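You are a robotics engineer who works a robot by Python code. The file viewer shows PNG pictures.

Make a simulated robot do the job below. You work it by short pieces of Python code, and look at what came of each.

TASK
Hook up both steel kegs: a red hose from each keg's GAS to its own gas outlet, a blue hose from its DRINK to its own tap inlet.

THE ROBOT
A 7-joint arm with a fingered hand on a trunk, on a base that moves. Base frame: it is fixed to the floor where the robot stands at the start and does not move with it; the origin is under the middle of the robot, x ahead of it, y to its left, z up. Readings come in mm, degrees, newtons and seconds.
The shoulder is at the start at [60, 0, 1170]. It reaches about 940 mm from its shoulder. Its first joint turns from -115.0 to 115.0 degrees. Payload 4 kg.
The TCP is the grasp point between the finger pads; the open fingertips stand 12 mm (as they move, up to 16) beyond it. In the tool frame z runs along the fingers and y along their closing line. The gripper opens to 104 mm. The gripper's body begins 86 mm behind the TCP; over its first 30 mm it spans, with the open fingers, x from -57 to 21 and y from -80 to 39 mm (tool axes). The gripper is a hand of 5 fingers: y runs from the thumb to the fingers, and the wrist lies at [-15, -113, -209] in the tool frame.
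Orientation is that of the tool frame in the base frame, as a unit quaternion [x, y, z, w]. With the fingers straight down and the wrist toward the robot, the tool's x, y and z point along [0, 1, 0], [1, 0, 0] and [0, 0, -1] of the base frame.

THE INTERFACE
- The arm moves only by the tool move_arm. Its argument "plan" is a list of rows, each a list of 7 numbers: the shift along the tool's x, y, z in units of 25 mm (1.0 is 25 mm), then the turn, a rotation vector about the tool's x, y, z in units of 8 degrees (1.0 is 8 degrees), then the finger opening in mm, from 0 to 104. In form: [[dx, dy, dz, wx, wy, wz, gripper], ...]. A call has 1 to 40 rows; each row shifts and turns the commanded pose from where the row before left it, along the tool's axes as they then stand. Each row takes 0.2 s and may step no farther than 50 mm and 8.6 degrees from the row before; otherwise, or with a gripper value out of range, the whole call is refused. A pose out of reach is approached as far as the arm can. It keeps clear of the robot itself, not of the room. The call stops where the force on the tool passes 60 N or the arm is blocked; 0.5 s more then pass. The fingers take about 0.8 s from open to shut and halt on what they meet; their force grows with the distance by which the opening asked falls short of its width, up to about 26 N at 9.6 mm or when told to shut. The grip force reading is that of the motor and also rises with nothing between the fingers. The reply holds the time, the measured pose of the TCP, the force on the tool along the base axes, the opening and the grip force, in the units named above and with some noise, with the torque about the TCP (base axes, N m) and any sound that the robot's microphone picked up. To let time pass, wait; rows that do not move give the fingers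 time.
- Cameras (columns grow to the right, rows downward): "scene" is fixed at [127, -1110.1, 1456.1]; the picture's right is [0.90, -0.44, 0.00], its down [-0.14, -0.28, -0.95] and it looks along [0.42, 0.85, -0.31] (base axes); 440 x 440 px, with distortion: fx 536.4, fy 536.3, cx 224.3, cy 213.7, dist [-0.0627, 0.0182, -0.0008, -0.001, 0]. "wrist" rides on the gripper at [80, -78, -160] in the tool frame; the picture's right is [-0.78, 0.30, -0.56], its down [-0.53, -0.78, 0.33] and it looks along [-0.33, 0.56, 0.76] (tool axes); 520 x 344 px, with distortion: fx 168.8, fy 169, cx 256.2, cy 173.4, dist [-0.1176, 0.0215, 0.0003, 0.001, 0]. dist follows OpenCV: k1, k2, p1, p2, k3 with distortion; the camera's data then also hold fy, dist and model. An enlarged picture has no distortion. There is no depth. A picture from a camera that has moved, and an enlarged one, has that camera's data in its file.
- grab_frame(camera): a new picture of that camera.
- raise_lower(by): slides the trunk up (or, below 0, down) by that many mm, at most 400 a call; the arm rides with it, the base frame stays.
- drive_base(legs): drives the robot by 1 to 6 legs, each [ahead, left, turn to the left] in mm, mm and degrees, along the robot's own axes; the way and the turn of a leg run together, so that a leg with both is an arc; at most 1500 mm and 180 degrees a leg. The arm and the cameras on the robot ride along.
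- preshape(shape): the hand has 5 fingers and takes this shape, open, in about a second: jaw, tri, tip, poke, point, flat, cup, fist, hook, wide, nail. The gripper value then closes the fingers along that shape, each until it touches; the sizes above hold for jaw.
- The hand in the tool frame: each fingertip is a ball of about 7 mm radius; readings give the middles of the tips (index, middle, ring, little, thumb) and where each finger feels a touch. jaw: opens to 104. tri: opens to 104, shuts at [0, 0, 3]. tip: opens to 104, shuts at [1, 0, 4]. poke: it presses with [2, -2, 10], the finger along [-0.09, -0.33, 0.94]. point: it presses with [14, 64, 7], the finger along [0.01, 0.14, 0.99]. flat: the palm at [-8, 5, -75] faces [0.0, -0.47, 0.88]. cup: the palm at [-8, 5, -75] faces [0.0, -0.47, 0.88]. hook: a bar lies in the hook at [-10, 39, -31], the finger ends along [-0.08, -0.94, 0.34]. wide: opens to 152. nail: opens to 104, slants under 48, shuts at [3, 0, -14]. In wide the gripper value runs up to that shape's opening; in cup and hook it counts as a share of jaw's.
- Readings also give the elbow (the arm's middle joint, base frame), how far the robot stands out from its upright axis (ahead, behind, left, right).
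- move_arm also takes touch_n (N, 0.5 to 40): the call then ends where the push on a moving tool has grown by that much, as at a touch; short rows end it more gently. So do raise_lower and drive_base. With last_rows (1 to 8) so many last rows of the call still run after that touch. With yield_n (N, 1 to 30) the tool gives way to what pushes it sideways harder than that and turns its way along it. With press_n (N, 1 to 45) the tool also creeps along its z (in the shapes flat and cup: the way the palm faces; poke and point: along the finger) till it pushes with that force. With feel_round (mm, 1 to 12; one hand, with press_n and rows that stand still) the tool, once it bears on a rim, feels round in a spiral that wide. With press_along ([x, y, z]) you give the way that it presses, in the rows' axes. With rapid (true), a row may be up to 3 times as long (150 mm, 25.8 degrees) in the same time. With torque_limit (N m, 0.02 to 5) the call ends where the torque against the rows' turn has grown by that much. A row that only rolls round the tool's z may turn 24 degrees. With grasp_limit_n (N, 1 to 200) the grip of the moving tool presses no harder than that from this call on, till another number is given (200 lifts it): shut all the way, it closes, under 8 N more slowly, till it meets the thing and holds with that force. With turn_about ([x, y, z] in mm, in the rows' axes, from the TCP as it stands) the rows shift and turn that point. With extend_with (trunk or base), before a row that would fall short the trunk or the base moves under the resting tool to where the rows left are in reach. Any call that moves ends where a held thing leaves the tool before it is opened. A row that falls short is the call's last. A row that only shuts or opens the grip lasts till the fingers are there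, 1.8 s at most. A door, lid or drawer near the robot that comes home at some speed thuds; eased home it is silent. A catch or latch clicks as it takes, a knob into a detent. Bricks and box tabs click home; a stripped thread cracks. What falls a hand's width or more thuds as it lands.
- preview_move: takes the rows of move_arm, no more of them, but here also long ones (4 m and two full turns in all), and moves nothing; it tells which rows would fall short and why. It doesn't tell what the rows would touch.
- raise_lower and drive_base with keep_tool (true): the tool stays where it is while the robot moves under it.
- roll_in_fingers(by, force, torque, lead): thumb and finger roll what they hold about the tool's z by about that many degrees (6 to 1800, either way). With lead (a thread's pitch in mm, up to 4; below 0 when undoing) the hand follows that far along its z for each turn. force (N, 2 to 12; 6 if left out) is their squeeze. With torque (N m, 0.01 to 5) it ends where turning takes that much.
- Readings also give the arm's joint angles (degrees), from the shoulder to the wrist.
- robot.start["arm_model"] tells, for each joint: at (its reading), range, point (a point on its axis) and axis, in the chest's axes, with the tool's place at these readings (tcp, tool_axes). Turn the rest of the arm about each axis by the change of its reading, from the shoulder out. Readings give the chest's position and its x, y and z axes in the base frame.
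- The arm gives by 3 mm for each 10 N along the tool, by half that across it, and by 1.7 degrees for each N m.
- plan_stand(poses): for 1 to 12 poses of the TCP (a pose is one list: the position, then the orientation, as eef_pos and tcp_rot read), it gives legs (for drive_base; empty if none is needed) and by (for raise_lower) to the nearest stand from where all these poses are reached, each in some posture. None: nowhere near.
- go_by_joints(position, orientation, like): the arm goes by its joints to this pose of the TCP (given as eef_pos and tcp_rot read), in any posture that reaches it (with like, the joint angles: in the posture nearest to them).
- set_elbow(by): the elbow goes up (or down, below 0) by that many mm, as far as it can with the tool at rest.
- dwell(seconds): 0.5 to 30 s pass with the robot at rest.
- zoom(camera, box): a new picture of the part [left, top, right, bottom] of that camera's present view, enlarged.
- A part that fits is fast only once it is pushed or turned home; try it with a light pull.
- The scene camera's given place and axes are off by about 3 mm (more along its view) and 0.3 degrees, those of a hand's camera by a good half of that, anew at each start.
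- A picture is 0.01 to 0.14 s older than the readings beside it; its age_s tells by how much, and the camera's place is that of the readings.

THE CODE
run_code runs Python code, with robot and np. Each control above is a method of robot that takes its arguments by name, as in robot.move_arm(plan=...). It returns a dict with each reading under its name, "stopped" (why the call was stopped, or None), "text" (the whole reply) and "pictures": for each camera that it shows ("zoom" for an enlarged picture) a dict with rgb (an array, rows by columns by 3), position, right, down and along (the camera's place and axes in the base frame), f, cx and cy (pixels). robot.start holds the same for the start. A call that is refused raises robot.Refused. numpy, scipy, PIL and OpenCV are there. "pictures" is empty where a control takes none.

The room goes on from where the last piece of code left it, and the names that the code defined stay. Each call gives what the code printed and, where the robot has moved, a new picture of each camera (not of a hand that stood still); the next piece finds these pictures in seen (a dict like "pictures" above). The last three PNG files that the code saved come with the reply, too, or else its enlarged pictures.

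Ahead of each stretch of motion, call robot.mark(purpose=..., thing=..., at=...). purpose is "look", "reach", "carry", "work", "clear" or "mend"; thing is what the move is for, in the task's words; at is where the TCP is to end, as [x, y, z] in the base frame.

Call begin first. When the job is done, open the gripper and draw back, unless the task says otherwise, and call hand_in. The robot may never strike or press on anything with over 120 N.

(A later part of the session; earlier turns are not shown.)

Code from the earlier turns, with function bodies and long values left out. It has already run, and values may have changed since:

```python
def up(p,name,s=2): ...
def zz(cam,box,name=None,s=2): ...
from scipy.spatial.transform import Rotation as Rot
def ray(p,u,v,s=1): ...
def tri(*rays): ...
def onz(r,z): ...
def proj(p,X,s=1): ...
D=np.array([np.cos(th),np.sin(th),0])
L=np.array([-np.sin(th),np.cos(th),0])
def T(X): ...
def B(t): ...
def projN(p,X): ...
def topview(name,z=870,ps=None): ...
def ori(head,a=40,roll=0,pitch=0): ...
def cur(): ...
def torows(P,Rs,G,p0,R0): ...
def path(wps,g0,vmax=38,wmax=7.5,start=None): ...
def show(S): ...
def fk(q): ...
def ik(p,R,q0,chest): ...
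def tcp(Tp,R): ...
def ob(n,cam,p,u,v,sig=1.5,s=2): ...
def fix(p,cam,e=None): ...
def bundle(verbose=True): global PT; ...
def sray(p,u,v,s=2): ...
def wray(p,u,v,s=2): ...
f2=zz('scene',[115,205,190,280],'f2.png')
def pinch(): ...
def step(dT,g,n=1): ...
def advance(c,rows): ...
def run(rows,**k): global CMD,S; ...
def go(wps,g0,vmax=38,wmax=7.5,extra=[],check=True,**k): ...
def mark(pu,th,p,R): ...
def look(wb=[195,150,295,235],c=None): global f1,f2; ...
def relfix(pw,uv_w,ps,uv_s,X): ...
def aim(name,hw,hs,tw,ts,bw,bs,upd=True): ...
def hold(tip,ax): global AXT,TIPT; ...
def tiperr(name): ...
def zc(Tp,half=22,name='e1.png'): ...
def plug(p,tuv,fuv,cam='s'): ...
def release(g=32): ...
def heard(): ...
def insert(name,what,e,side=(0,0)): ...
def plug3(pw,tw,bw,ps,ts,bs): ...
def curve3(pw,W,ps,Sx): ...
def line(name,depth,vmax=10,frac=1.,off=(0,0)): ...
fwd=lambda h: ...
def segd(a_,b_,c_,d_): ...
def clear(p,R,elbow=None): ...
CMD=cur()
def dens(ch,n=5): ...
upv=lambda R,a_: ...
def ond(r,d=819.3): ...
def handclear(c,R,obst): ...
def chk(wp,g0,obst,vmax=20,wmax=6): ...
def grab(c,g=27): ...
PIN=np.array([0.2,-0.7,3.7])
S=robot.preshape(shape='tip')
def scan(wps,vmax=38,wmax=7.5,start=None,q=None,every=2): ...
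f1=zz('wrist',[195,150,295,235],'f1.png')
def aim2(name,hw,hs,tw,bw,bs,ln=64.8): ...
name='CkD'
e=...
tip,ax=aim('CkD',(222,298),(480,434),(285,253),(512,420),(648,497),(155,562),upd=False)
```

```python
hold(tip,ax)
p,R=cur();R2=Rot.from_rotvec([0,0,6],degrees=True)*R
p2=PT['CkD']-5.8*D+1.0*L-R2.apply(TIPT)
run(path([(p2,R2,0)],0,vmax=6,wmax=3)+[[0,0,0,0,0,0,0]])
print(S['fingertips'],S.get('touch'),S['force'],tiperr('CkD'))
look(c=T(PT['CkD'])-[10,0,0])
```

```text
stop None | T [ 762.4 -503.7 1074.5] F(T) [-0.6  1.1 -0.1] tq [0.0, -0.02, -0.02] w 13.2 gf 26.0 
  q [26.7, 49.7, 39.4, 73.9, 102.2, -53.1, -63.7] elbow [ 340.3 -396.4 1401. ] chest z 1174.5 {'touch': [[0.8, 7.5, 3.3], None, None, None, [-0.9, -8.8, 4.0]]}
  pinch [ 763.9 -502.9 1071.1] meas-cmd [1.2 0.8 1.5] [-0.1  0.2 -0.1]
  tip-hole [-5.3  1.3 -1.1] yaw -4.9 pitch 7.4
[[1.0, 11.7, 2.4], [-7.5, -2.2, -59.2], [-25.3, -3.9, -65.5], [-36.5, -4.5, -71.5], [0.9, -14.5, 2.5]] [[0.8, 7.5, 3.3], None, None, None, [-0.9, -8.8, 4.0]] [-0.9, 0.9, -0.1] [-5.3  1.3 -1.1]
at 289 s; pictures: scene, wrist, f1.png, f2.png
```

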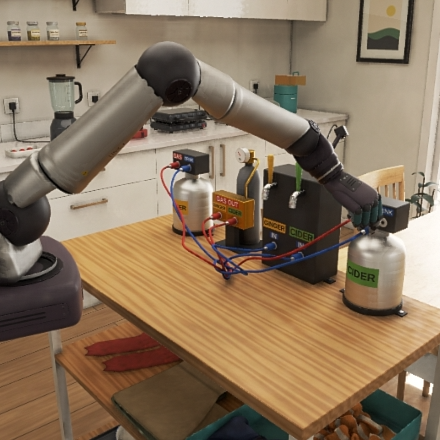

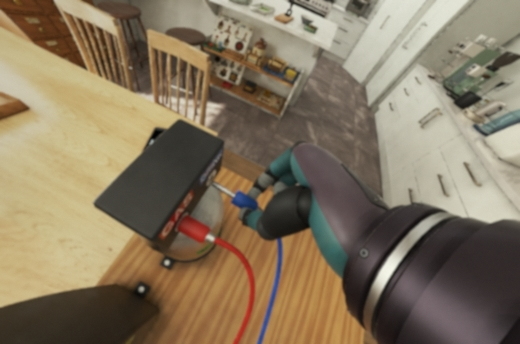

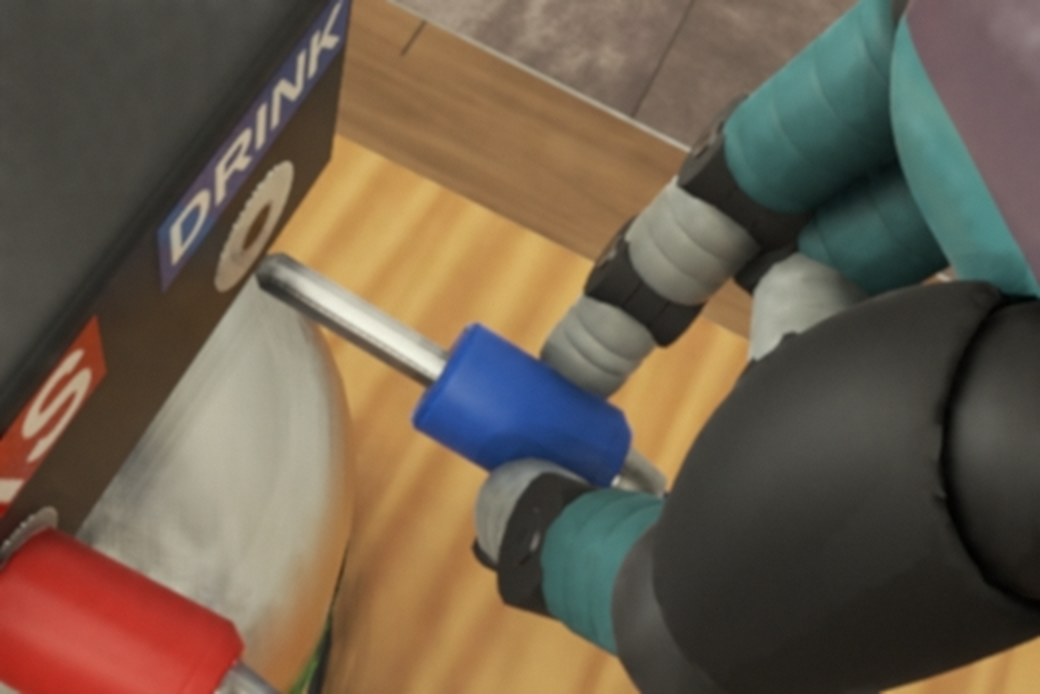

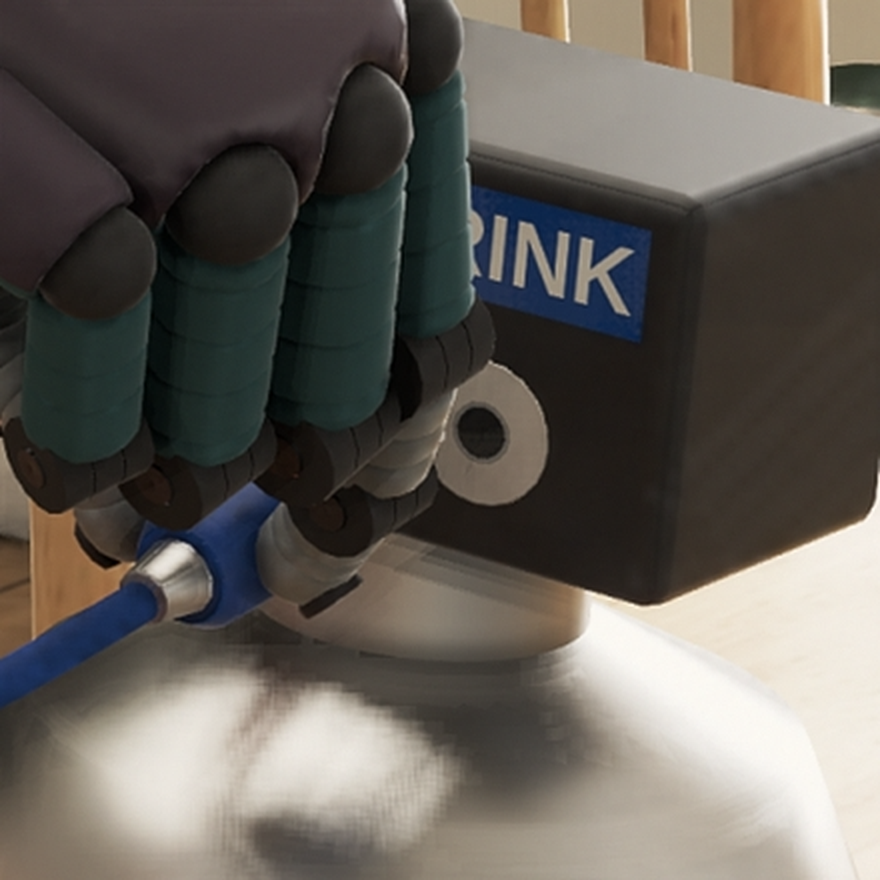

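```python
def est(hw,hs,tw,bw,bs,fw,name='CkD'):
    X=PT[name];qw,qs=relfix(f1,hw,f2,hs,X)
    b,e=tri(ray(qw,*bw,2),ray(qs,*bs,2));o,d=ray(qw,*tw,2);d=d/np.linalg.norm(d);s0=(b-o)@d
    r=ray(qw,*fw,2)[1];r/=np.linalg.norm(r);print('ferrule',T(b-X),e)
    for s in np.arange(-3,16,3):
        t=o+(s0+s)*d;ax=(t-b)/np.linalg.norm(t-b);aT=T(ax)
        print(s,'edge %.1f'%np.degrees(np.arcsin(ax@r)),'len %.1f'%np.linalg.norm(t-b),T(t-X),'yaw %.1f pitch %.1f'%(np.degrees(np.arctan2(aT[1],aT[0])),np.degrees(np.arcsin(aT[2]))),np.round(2*np.array(proj(qs,t))))
    return o,d,s0,b
o,d,s0,b=est((255,225),(480,432),(277,276),(657,492),(143,599),(443,375))
w2=zz('wrist',[200,165,250,202],'w2.png');e1=zc(T(PT['CkD'])-[8,0,0],10,'e1.png')
```

```text
ferrule [-69.9   5.6  -9.4] [0.5, 0.5]
-3 edge -10.7 len 63.8 [-8.1  8.4  6.2] yaw 2.6 pitch 14.2 [398. 387.]
0 edge -8.0 len 63.7 [-7.5  7.2  3.5] yaw 1.5 pitch 11.7 [406. 407.]
3 edge -5.3 len 63.8 [-7.   6.   0.8] yaw 0.4 pitch 9.2 [415. 426.]
6 edge -2.6 len 64.0 [-6.4  4.8 -1.8] yaw -0.7 pitch 6.8 [423. 445.]
9 edge 0.0 len 64.3 [-5.8  3.6 -4.5] yaw -1.8 pitch 4.3 [431. 465.]
12 edge 2.7 len 64.8 [-5.2  2.4 -7.2] yaw -2.8 pitch 1.9 [439. 484.]
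15 edge 5.2 len 65.5 [-4.6  1.2 -9.9] yaw -3.9 pitch -0.4 [447. 504.]
at 289 s; pictures: w2.png, e1.png
```

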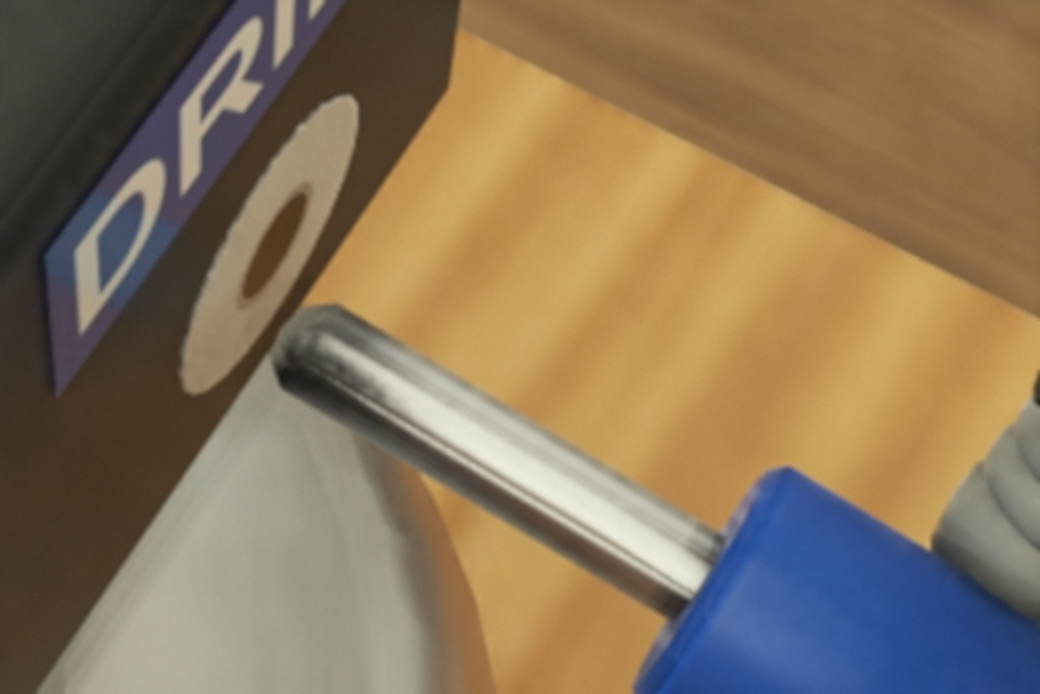

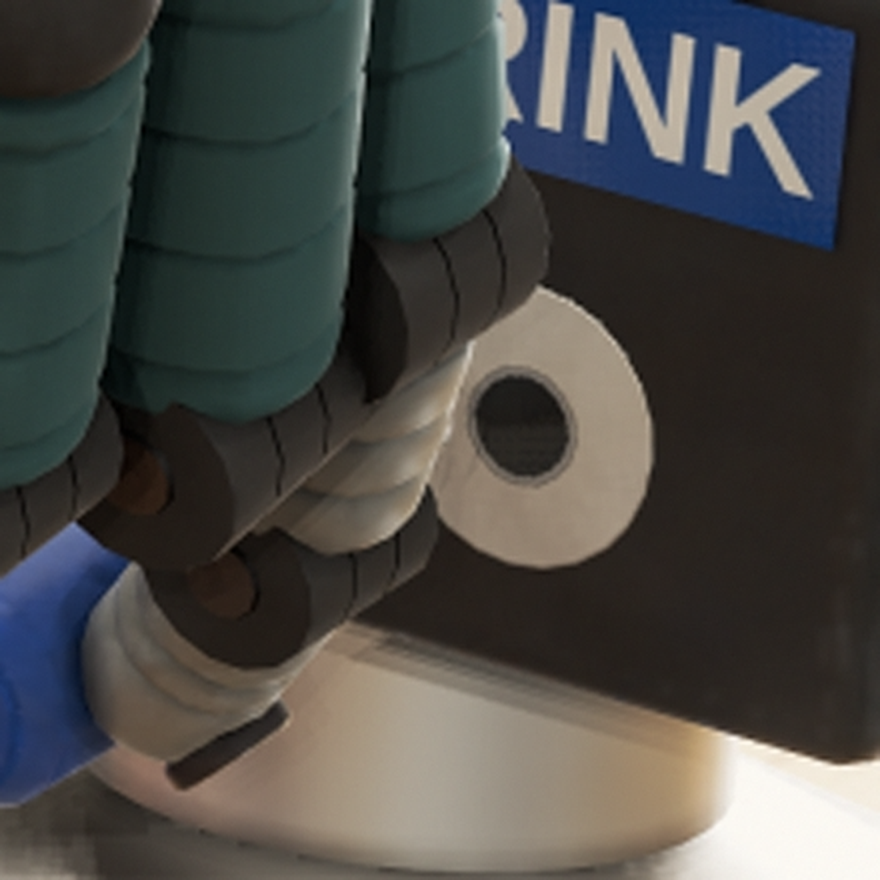

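```python
t=o+(s0+5)*d;ax=(t-b)/np.linalg.norm(t-b);hold(t,ax)
run(step([2.0,-4.2,0.9],0,2))
print(S['fingertips'],S.get('touch'),S['force'],tiperr('CkD'))
look(c=T(PT['CkD'])-[10,0,0])
e1=zc(T(PT['CkD'])-[8,0,0],10,'e1.png')
```

```text
stop None | T [ 762.9 -508.5 1075.3] F(T) [-0.6  1.1 -0.2] tq [0.03, -0.02, -0.04] w 12.6 gf 26.2 
  q [26.9, 50.0, 39.4, 73.3, 102.4, -53.0, -64.3] elbow [ 340.8 -395.6 1398.1] chest z 1174.5 {'touch': [[1.9, 7.9, 4.9], None, None, None, [-0.2, -8.9, 3.9]]}
  pinch [ 764.3 -507.7 1071.9] meas-cmd [-0.3  0.2  1.4] [-0.   0.2 -0.2]
  tip-hole [-6.1  0.3 -0.2] yaw -0.5 pitch 7.6
[[2.6, 12.1, 2.6], [-7.5, -2.2, -59.2], [-25.3, -3.9, -65.5], [-36.5, -4.5, -71.5], [0.9, -14.5, 2.5]] [[1.9, 7.9, 4.9], None, None, None, [-0.2, -8.9, 3.9]] [-0.9, 0.9, -0.2] [-6.1  0.3 -0.2]
at 290 s; pictures: scene, wrist, f1.png, f2.png, e1.png
```

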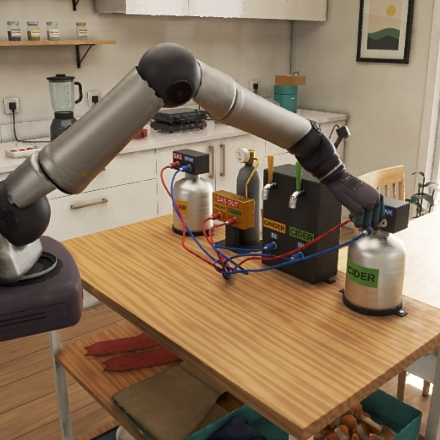

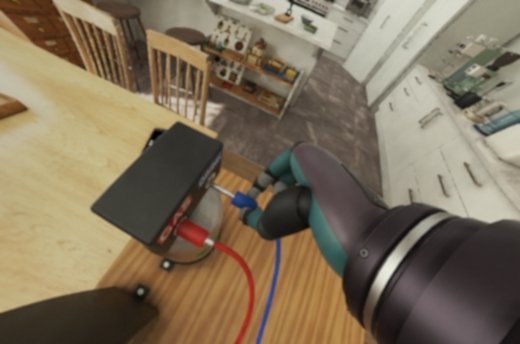

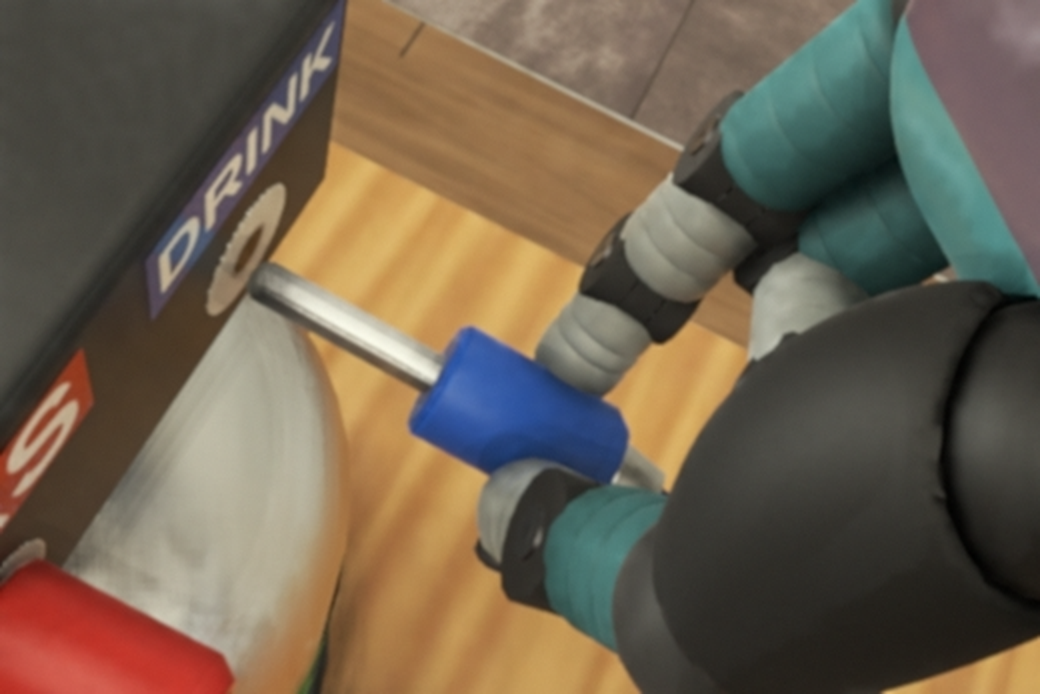

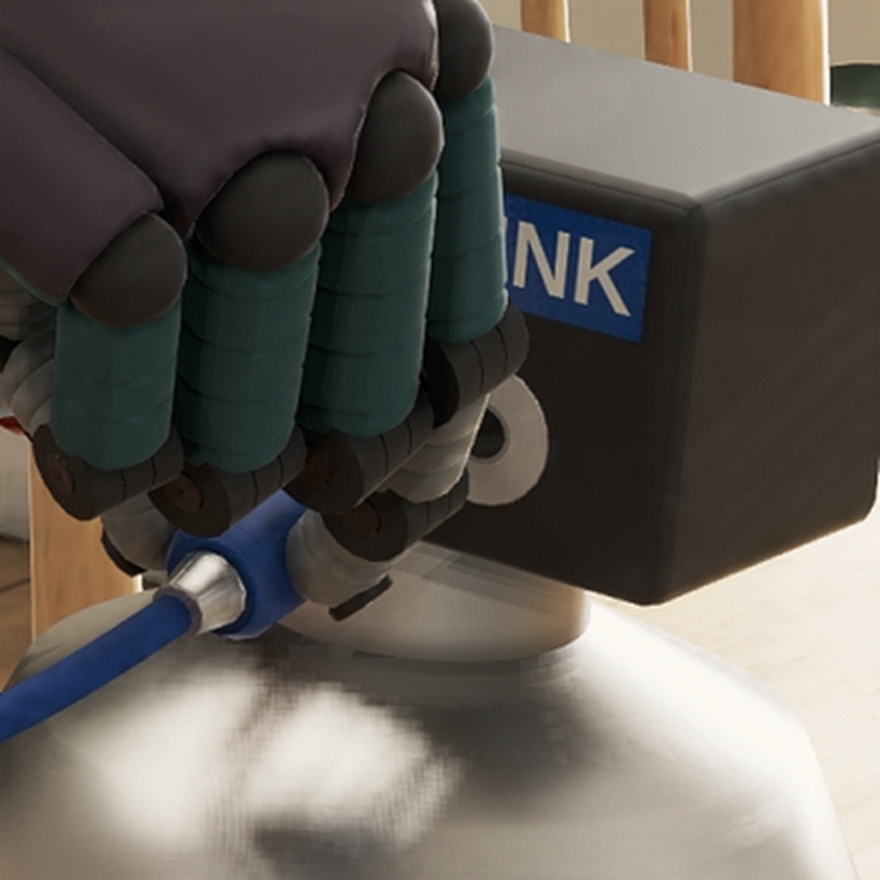

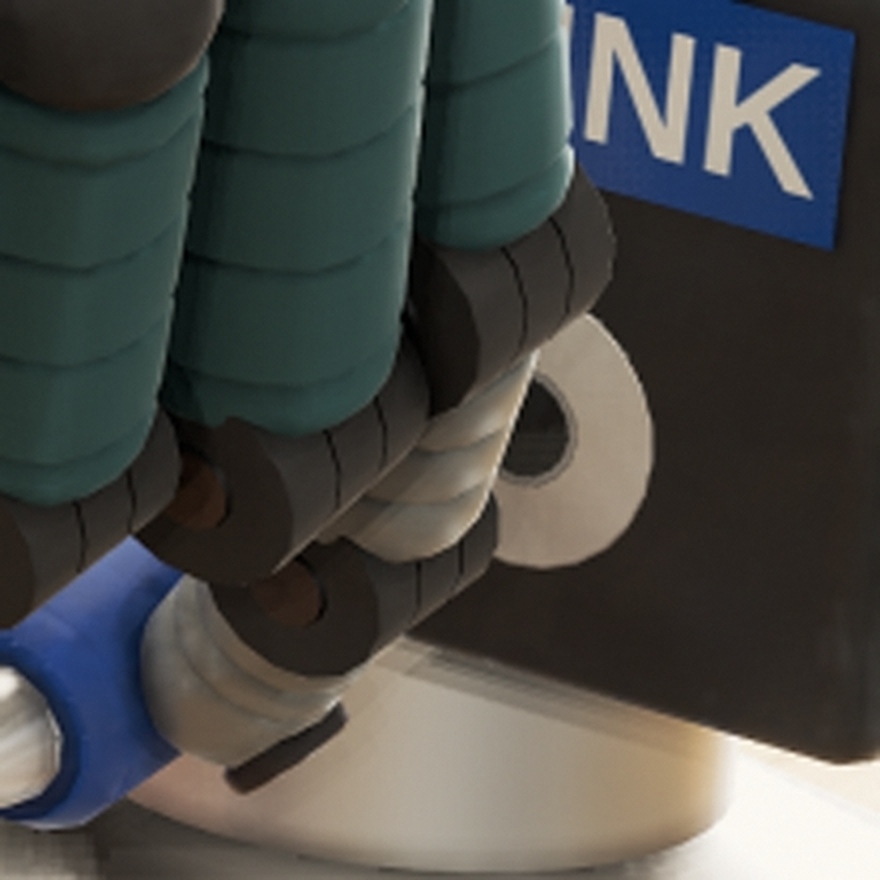

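```python
o,d,s0,b=est((246,250),(480,432),(270,285),(656,491),(177,611),(441,378))
w2=zz('wrist',[205,170,265,210],'w2.png');e1=zc(pinch()-[8,0,3],7,'e1.png')
```

```text
ferrule [-68.9   1.  -10.1] [0.3, 0.3]
-3 edge -10.7 len 64.1 [-6.8  5.4  5. ] yaw 4.1 pitch 13.7 [422. 399.]
0 edge -8.1 len 64.0 [-6.2  4.2  2.3] yaw 3.0 pitch 11.2 [430. 418.]
3 edge -5.4 len 64.1 [-5.6  3.  -0.4] yaw 1.9 pitch 8.8 [438. 437.]
6 edge -2.7 len 64.3 [-5.   1.8 -3.1] yaw 0.8 pitch 6.3 [446. 457.]
9 edge -0.1 len 64.7 [-4.4  0.6 -5.8] yaw -0.3 pitch 3.9 [454. 476.]
12 edge 2.6 len 65.2 [-3.8 -0.5 -8.4] yaw -1.3 pitch 1.5 [462. 496.]
15 edge 5.1 len 65.8 [ -3.2  -1.7 -11.1] yaw -2.4 pitch -0.9 [470. 515.]
at 290 s; pictures: w2.png, e1.png
```

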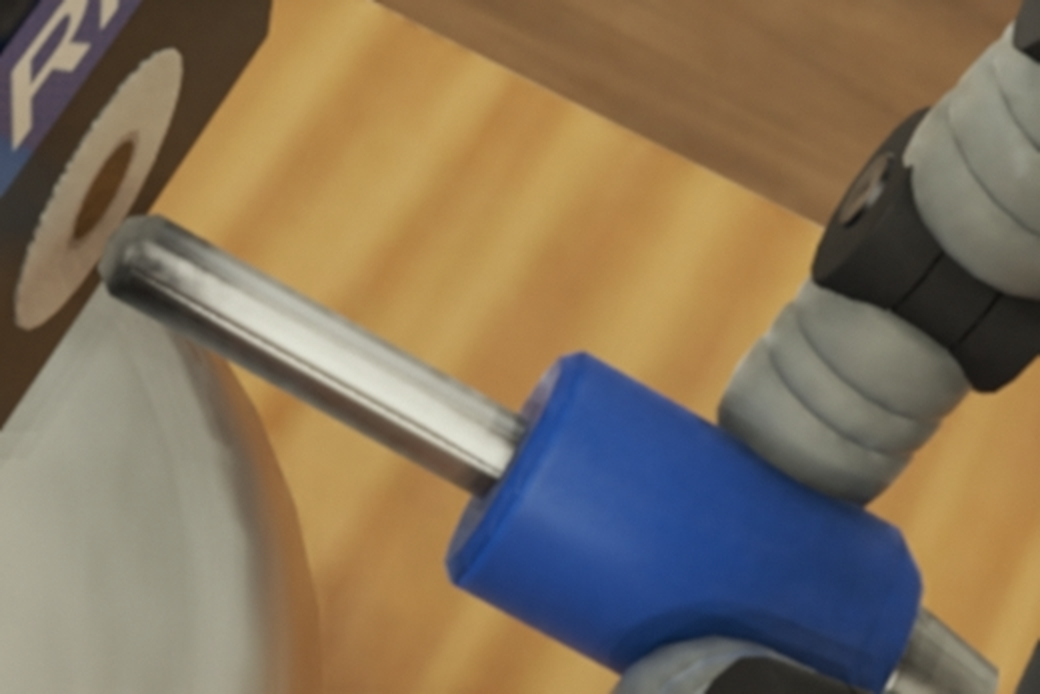

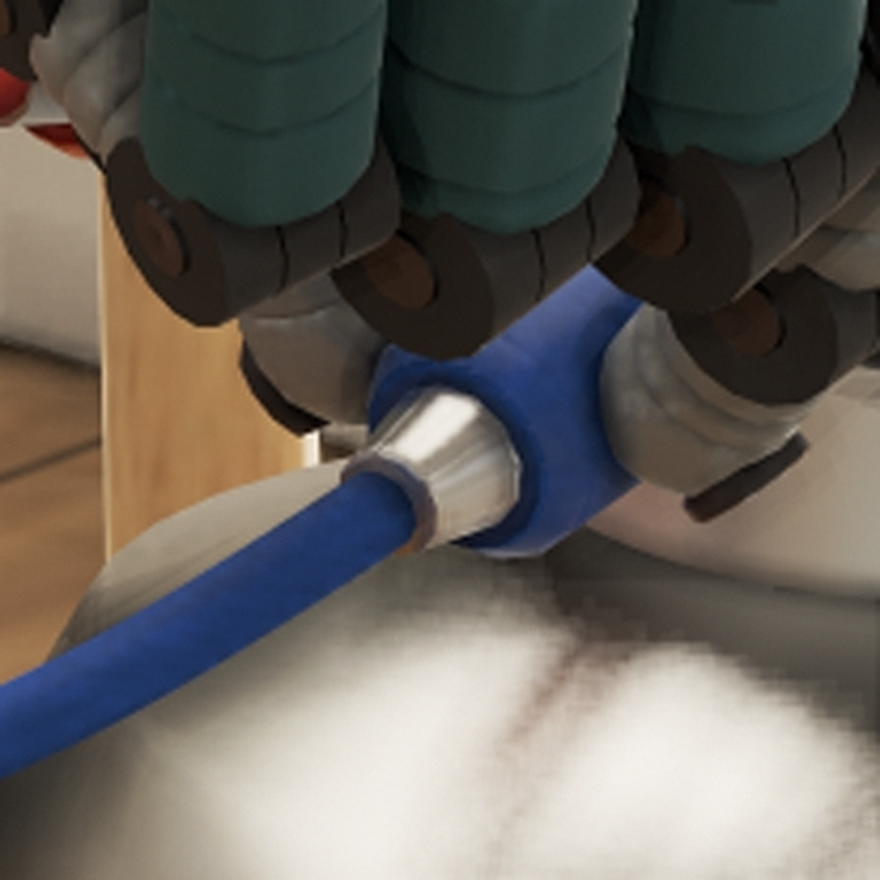

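```python
t=o+(s0+1.5)*d;ax=(t-b)/np.linalg.norm(t-b);hold(t,ax)
mark('work','feed blue plug into the cider keg DRINK',T(PT['CkD'])-[40,0,0],CMD[1])
run(step([0.5,-3.0,-1.1],0)+step([1.5,0,0],0)+step([9,0,0.5],0,3),touch_n=3.5)
print(S['fingertips'],S.get('touch'),S['force'],tiperr('CkD'))
look(c=T(PT['CkD'])-[10,0,0])
w2=zz('wrist',[205,170,265,210],'w2.png')
```

```text
stop stopped in row 5: the force on the tool changed by as much as was asked; the commanded pose now lies on the row's line, as far along as the tool got | T [ 773.7 -511.2 1073.5] F(T) [-3.1  0.3 -0.3] tq [0.0, -0.02, -0.07] w 12.0 gf 25.8 
  q [26.0, 51.7, 39.3, 70.3, 102.5, -53.6, -65.8] elbow [ 347.4 -403.1 1391.8] chest z 1174.5 {'touch': [[1.3, 8.4, 4.5], None, None, None, [0.1, -9.3, 3.6]]}
  pinch [ 775.1 -510.3 1070.1] meas-cmd [0. 0. 0.] [0. 0. 0.]
  tip-hole [ 4.9  1.  -0.8] yaw 2.5 pitch 10.0
[[0.9, 11.7, 2.8], [-7.5, -2.2, -59.2], [-25.3, -3.9, -65.5], [-36.5, -4.5, -71.5], [-0.1, -13.2, 2.4]] [[1.3, 8.4, 4.5], None, None, None, [0.1, -9.3, 3.6]] [-3.1, -0.5, -0.3] [ 4.9  1.  -0.8]
at 292 s; pictures: scene, wrist, f1.png, f2.png, w2.png
```

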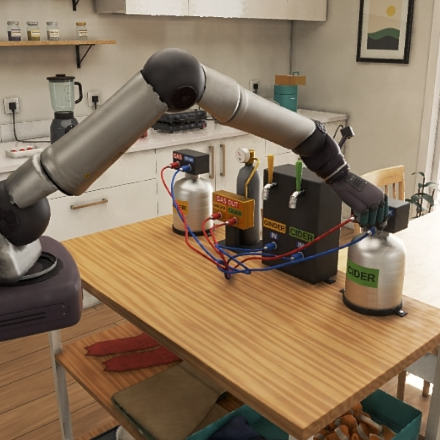

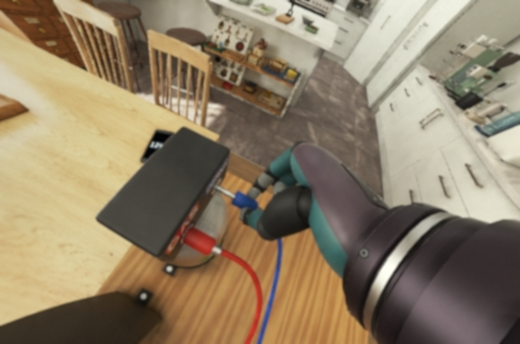

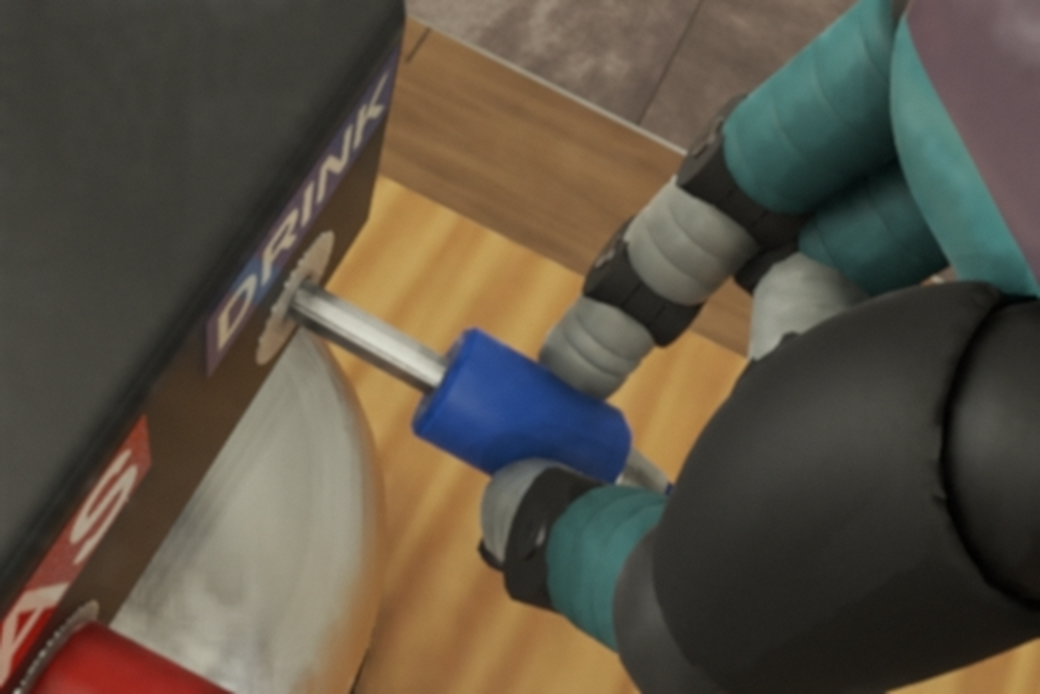

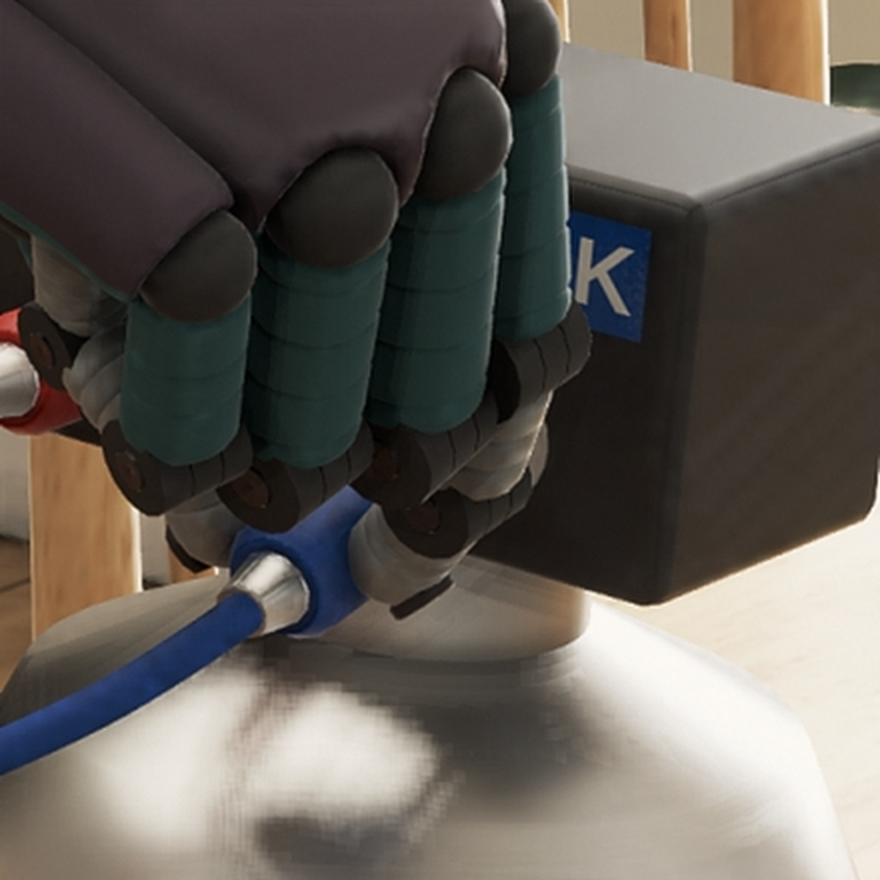

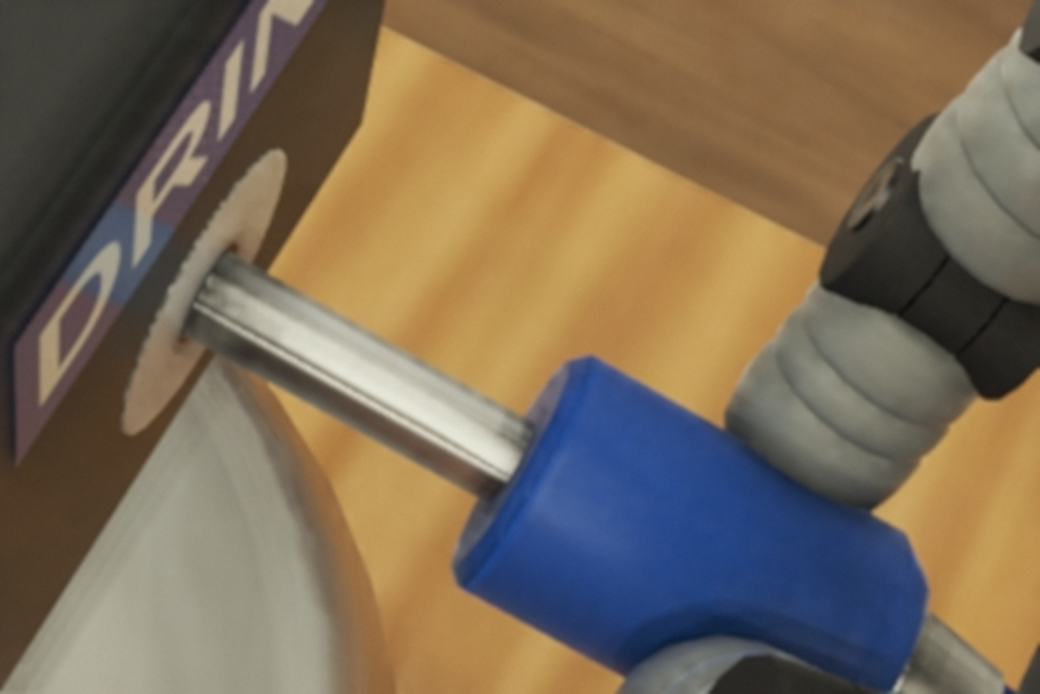

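```python
mark('work','push blue plug into the cider keg DRINK',T(PT['CkD'])-[20,0,0],CMD[1])
run(step([1.0,0.8,3.2],0,2)+step([2.0,0.5,2.4],0,1)+step([5,0.3,0.6],0,2),touch_n=9)
print(S['fingertips'],S.get('touch'),S['force'],T(PT['CkD'])-pinch())
look(c=T(PT['CkD'])-[10,0,0])
```

```text
stop None | T [ 778.2 -510.8 1079.8] F(T) [-9.3  1.9 -0.8] tq [0.02, 0.05, -0.05] w 12.1 gf 26.3 
  q [25.4, 52.1, 39.7, 68.3, 103.3, -55.0, -67.3] elbow [ 349.5 -399.6 1387.5] chest z 1175.1 {'touch': [[0.5, 8.2, 5.1], None, None, None, [-0.7, -9.3, 4.3]]}
  pinch [ 779.6 -510.  1076.4] meas-cmd [-3.5 -1.3  0.1] [ 0.1  0.2 -0.2]
[[0.9, 11.7, 2.8], [-7.5, -2.2, -59.2], [-25.3, -3.9, -65.5], [-36.5, -4.5, -71.5], [-1.1, -13.1, 2.3]] [[0.5, 8.2, 5.1], None, None, None, [-0.7, -9.3, 4.3]] [-9.5, -0.6, -0.8] [37.5  1.6  0.5]
at 293 s; pictures: scene, wrist, f1.png, f2.png
```

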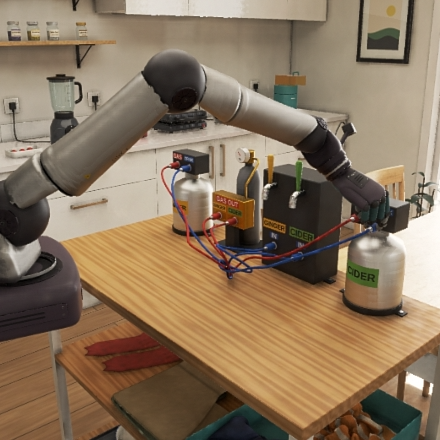

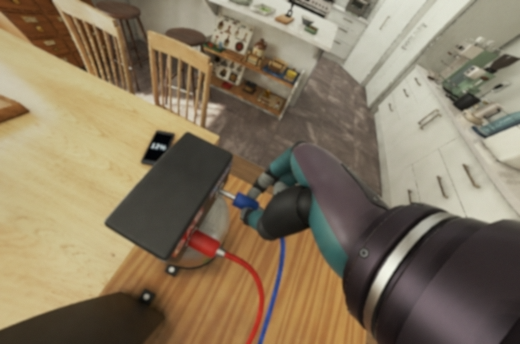

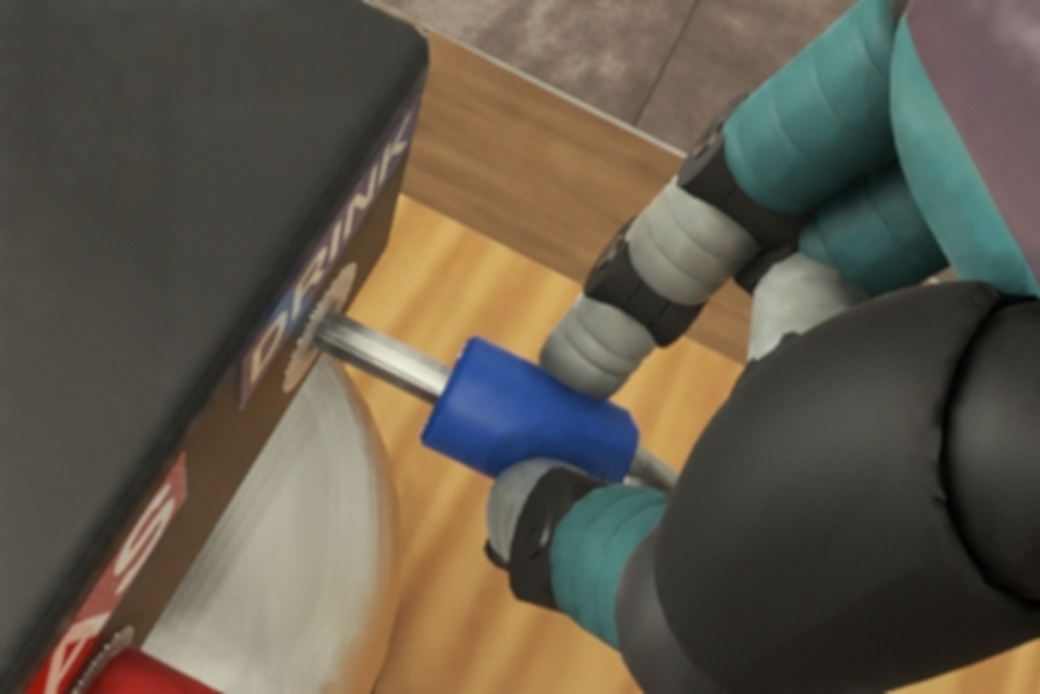

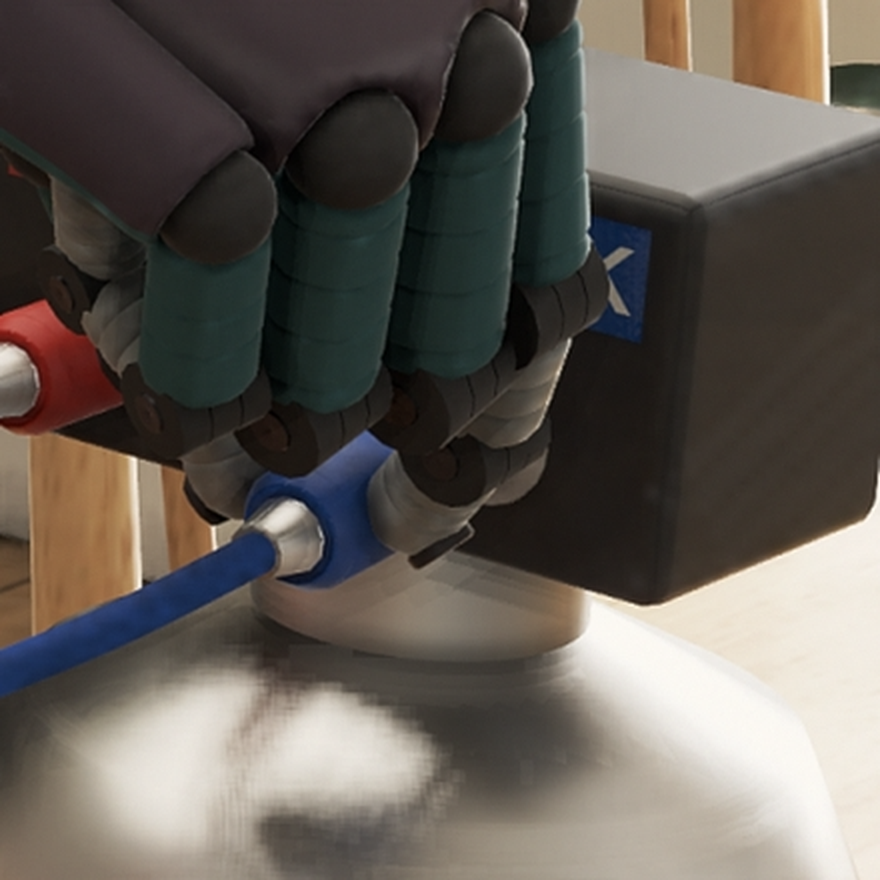

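```python
w2=zz('wrist',[205,170,275,217],'w2.png');e1=zc(pinch()-[8,0,3],7,'e1.png')
X=PT['CkD'];qw,qs=relfix(f1,(320,328),f2,(480,432),X)
for nm,uw,us in (('ferrule end',(676,484),(255,551)),('rear face',(627,463),(289,536))):
    b,e=tri(ray(qw,*uw,2),ray(qs,*us,2));v=T(X-b);print(nm,T(b-X),e,'yaw %.1f pitch %.1f'%(np.degrees(np.arctan2(v[1],v[0])),np.degrees(np.arctan2(v[2],v[0]))))
for k in (20,40,60): print(k,2*np.array(proj(qw,X-k*D)),2*np.array(proj(qs,X-k*D)))
```

```text
ferrule end [-57.2  -3.4  -3. ] [0.9, 0.9] yaw 3.4 pitch 3.0
rear face [-49.2  -3.1  -2.9] [0.7, 0.7] yaw 3.6 pitch 3.4
20 [443.6 389.1] [398.1 462.7]
40 [567.7 450.6] [314.8 494.5]
60 [691.7 512.1] [229.7 527.1]
at 293 s; pictures: w2.png, e1.png
```

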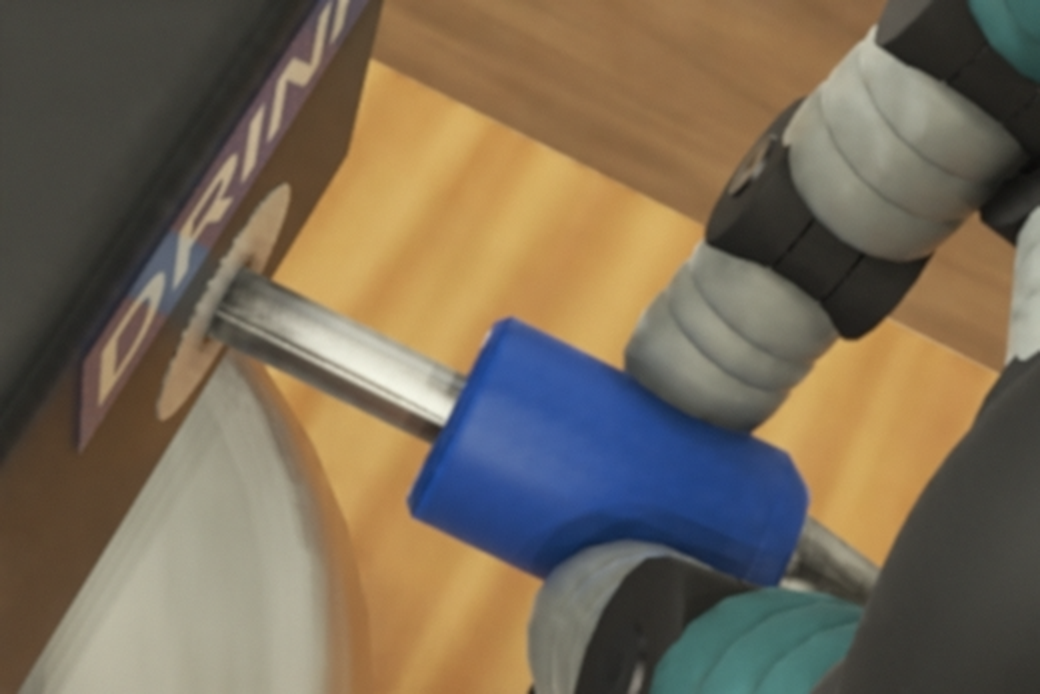

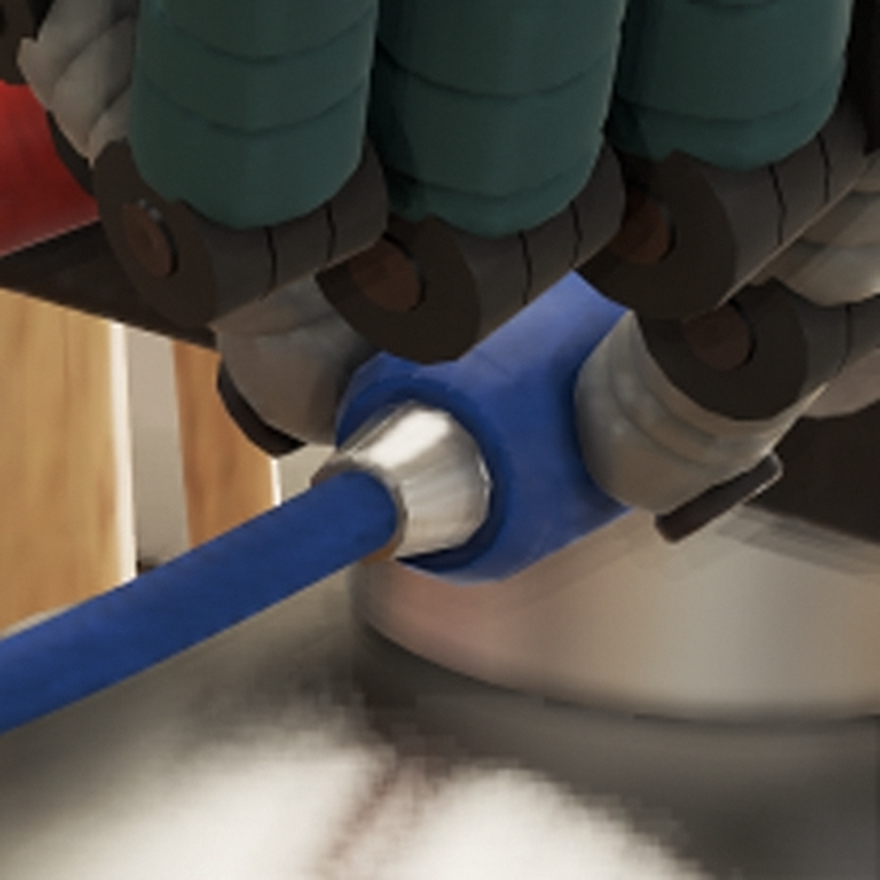

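```python
run(step([0,2.4,1.8],0,2)+step([4,0,0],0,2),touch_n=9)
print(S['force'],T(PT['CkD'])-pinch(),heard())
if not S['stopped'] and T(S['force'])[0]>-11:
    rem=T(PT['CkD'])[0]-20.5+8-T(CMD[0]+CMD[1].apply(PIN))[0];print(rem)
    run(step([rem,0.3,-0.5],0,7),touch_n=24);print(heard())
print(S['fingertips'],S.get('touch'),S['force'],T(PT['CkD'])-pinch())
look(c=T(PT['CkD'])-[10,0,0])
```

```text
stop None | T [ 783.8 -509.6 1083.5] F(T) [-5.1  0.  -2.1] tq [-0.01, 0.05, -0.09] w 12.0 gf 25.9 
  q [24.6, 52.6, 39.8, 67.0, 103.4, -55.6, -67.6] elbow [ 354.9 -397.9 1384.1] chest z 1173.9 {'touch': [[1.1, 8.5, 4.9], None, None, None, [-1.0, -7.6, 3.9]]}
  pinch [ 785.3 -508.8 1080.1] meas-cmd [-1.8 -2.5  2. ] [ 0.1  0.1 -0.2]
[-4.9, -1.3, -2.1] [31.8  0.4 -3.2] []
17.503580876624483
stop None | T [ 798.9 -508.8 1083.8] F(T) [-12.9   0.6   2.4] tq [0.01, 0.05, -0.15] w 12.0 gf 25.9 
  q [22.9, 55.0, 39.8, 62.5, 103.6, -56.8, -69.4] elbow [ 370.1 -397.9 1372. ] chest z 1175.2 {'touch': [[1.3, 8.0, 5.8], None, None, None, [-1.9, -7.9, 2.7]]}
  pinch [ 800.4 -508.  1080.4] meas-cmd [-4.2 -2.1  2.7] [-0.1 -0.1 -0.3]
['heard: snap']
[[0.9, 11.7, 2.8], [-7.5, -2.2, -59.2], [-25.3, -3.9, -65.5], [-36.5, -4.5, -71.5], [-1.7, -11.9, 1.8]] [[1.3, 8.0, 5.8], None, None, None, [-1.9, -7.9, 2.7]] [-12.6, -2.8, 2.4] [16.7 -0.4 -3.5]
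at 296 s; pictures: scene, wrist, f1.png, f2.png
```

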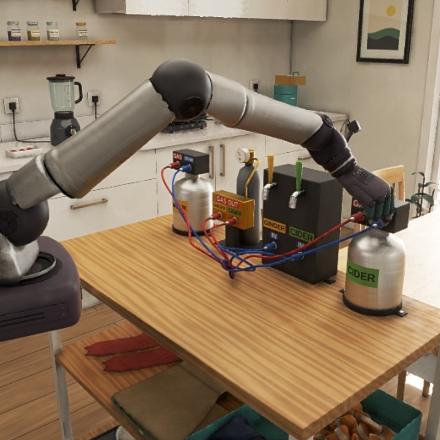

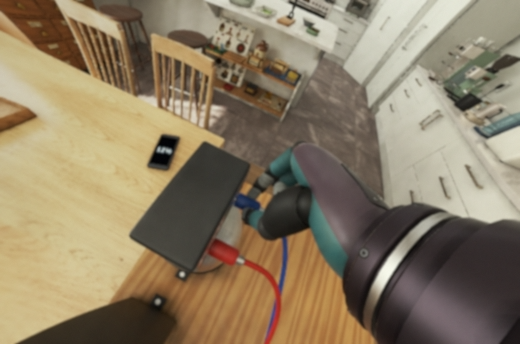

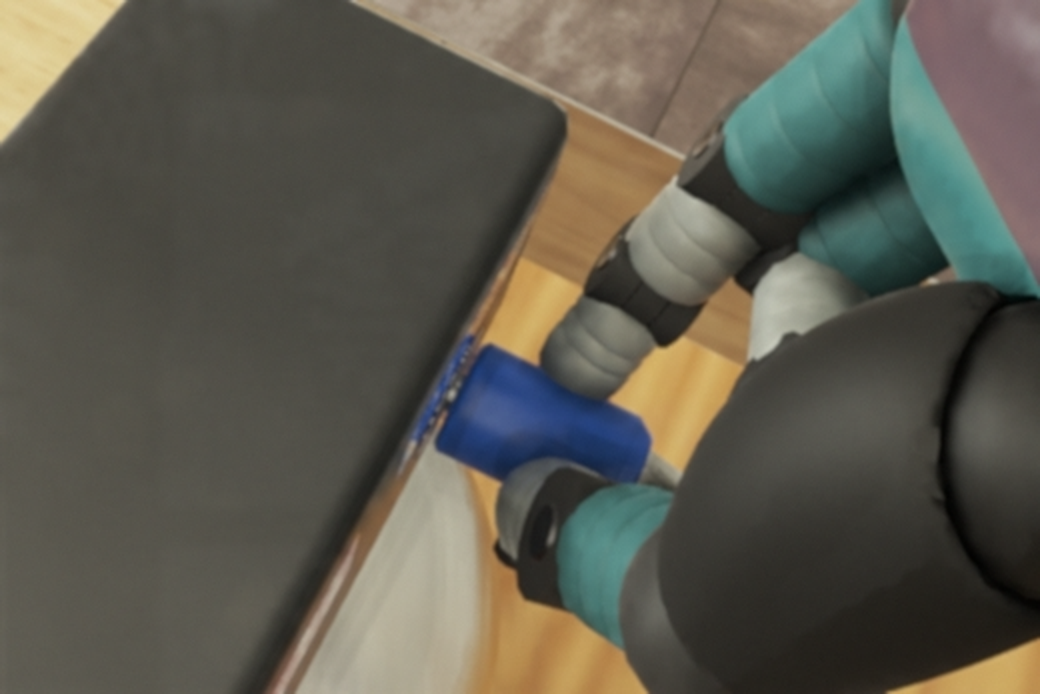

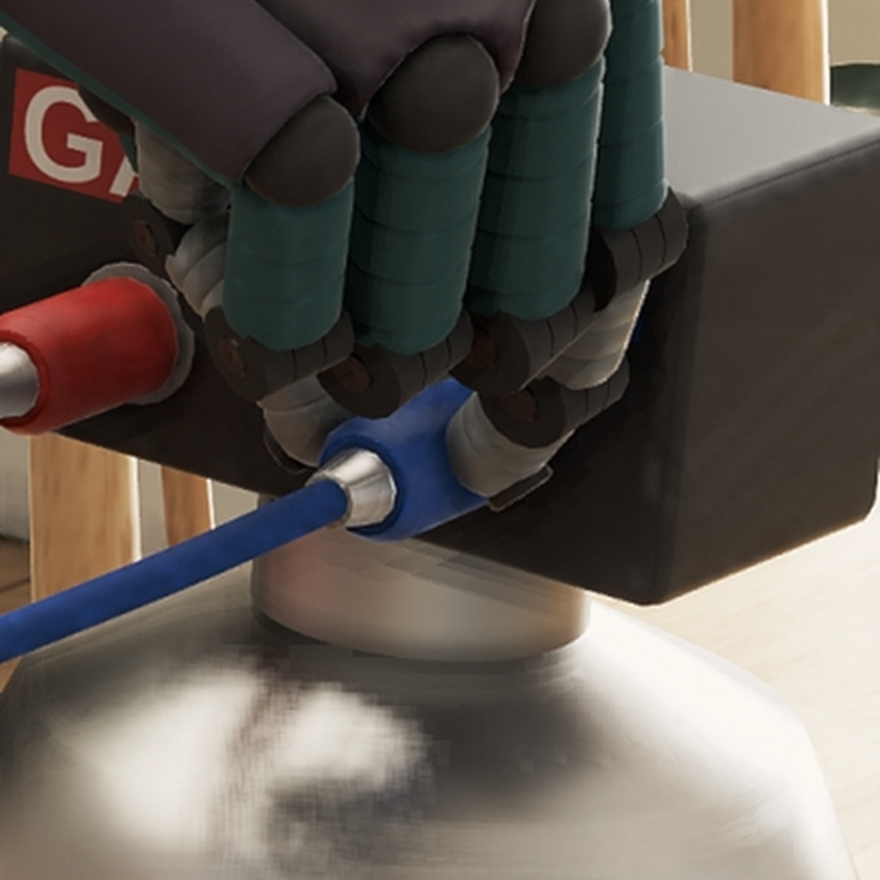

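```python
X=PT['CkD'];qw,qs=relfix(f1,(445,398),f2,(480,432),X)
print([ (k,np.round(2*np.array(proj(qs,X-k*D)))) for k in (37,39,41,43)])
mark('work','light pull on the plug',T(PT['CkD'])-[19,0,0],CMD[1])
run(step([-9.5,0,0],0,3)+[[0,0,0,0,0,0,0]]*2);print(heard(),S['text'].split('\n')[3:5],T(PT['CkD'])-pinch())
look(c=T(PT['CkD'])-[10,0,0])
```

```text
[(37, array([327., 490.])), (39, array([319., 493.])), (41, array([311., 496.])), (43, array([302., 499.]))]
stop None | T [ 795.  -508.  1081.9] F(T) [ 3.7 -2.3  1.4] tq [-0.02, 0.0, -0.09] w 11.9 gf 25.9 
  q [23.7, 53.8, 39.8, 64.8, 103.1, -55.6, -68.0] elbow [ 360.1 -396.1 1377.8] chest z 1175.8 {'touch': [[1.1, 9.1, 5.4], None, None, None, [-1.5, -7.6, 4.3]]}
  pinch [ 796.5 -507.2 1078.5] meas-cmd [ 1.4 -1.2  0.8] [-0.1 -0.4 -0.1]
[] ['force: [4.2, -1.3, 1.4]', 'mean force: [3.31, -1.81, 2.18]'] [20.6 -1.2 -1.6]
at 297 s; pictures: scene, wrist, f1.png, f2.png
```

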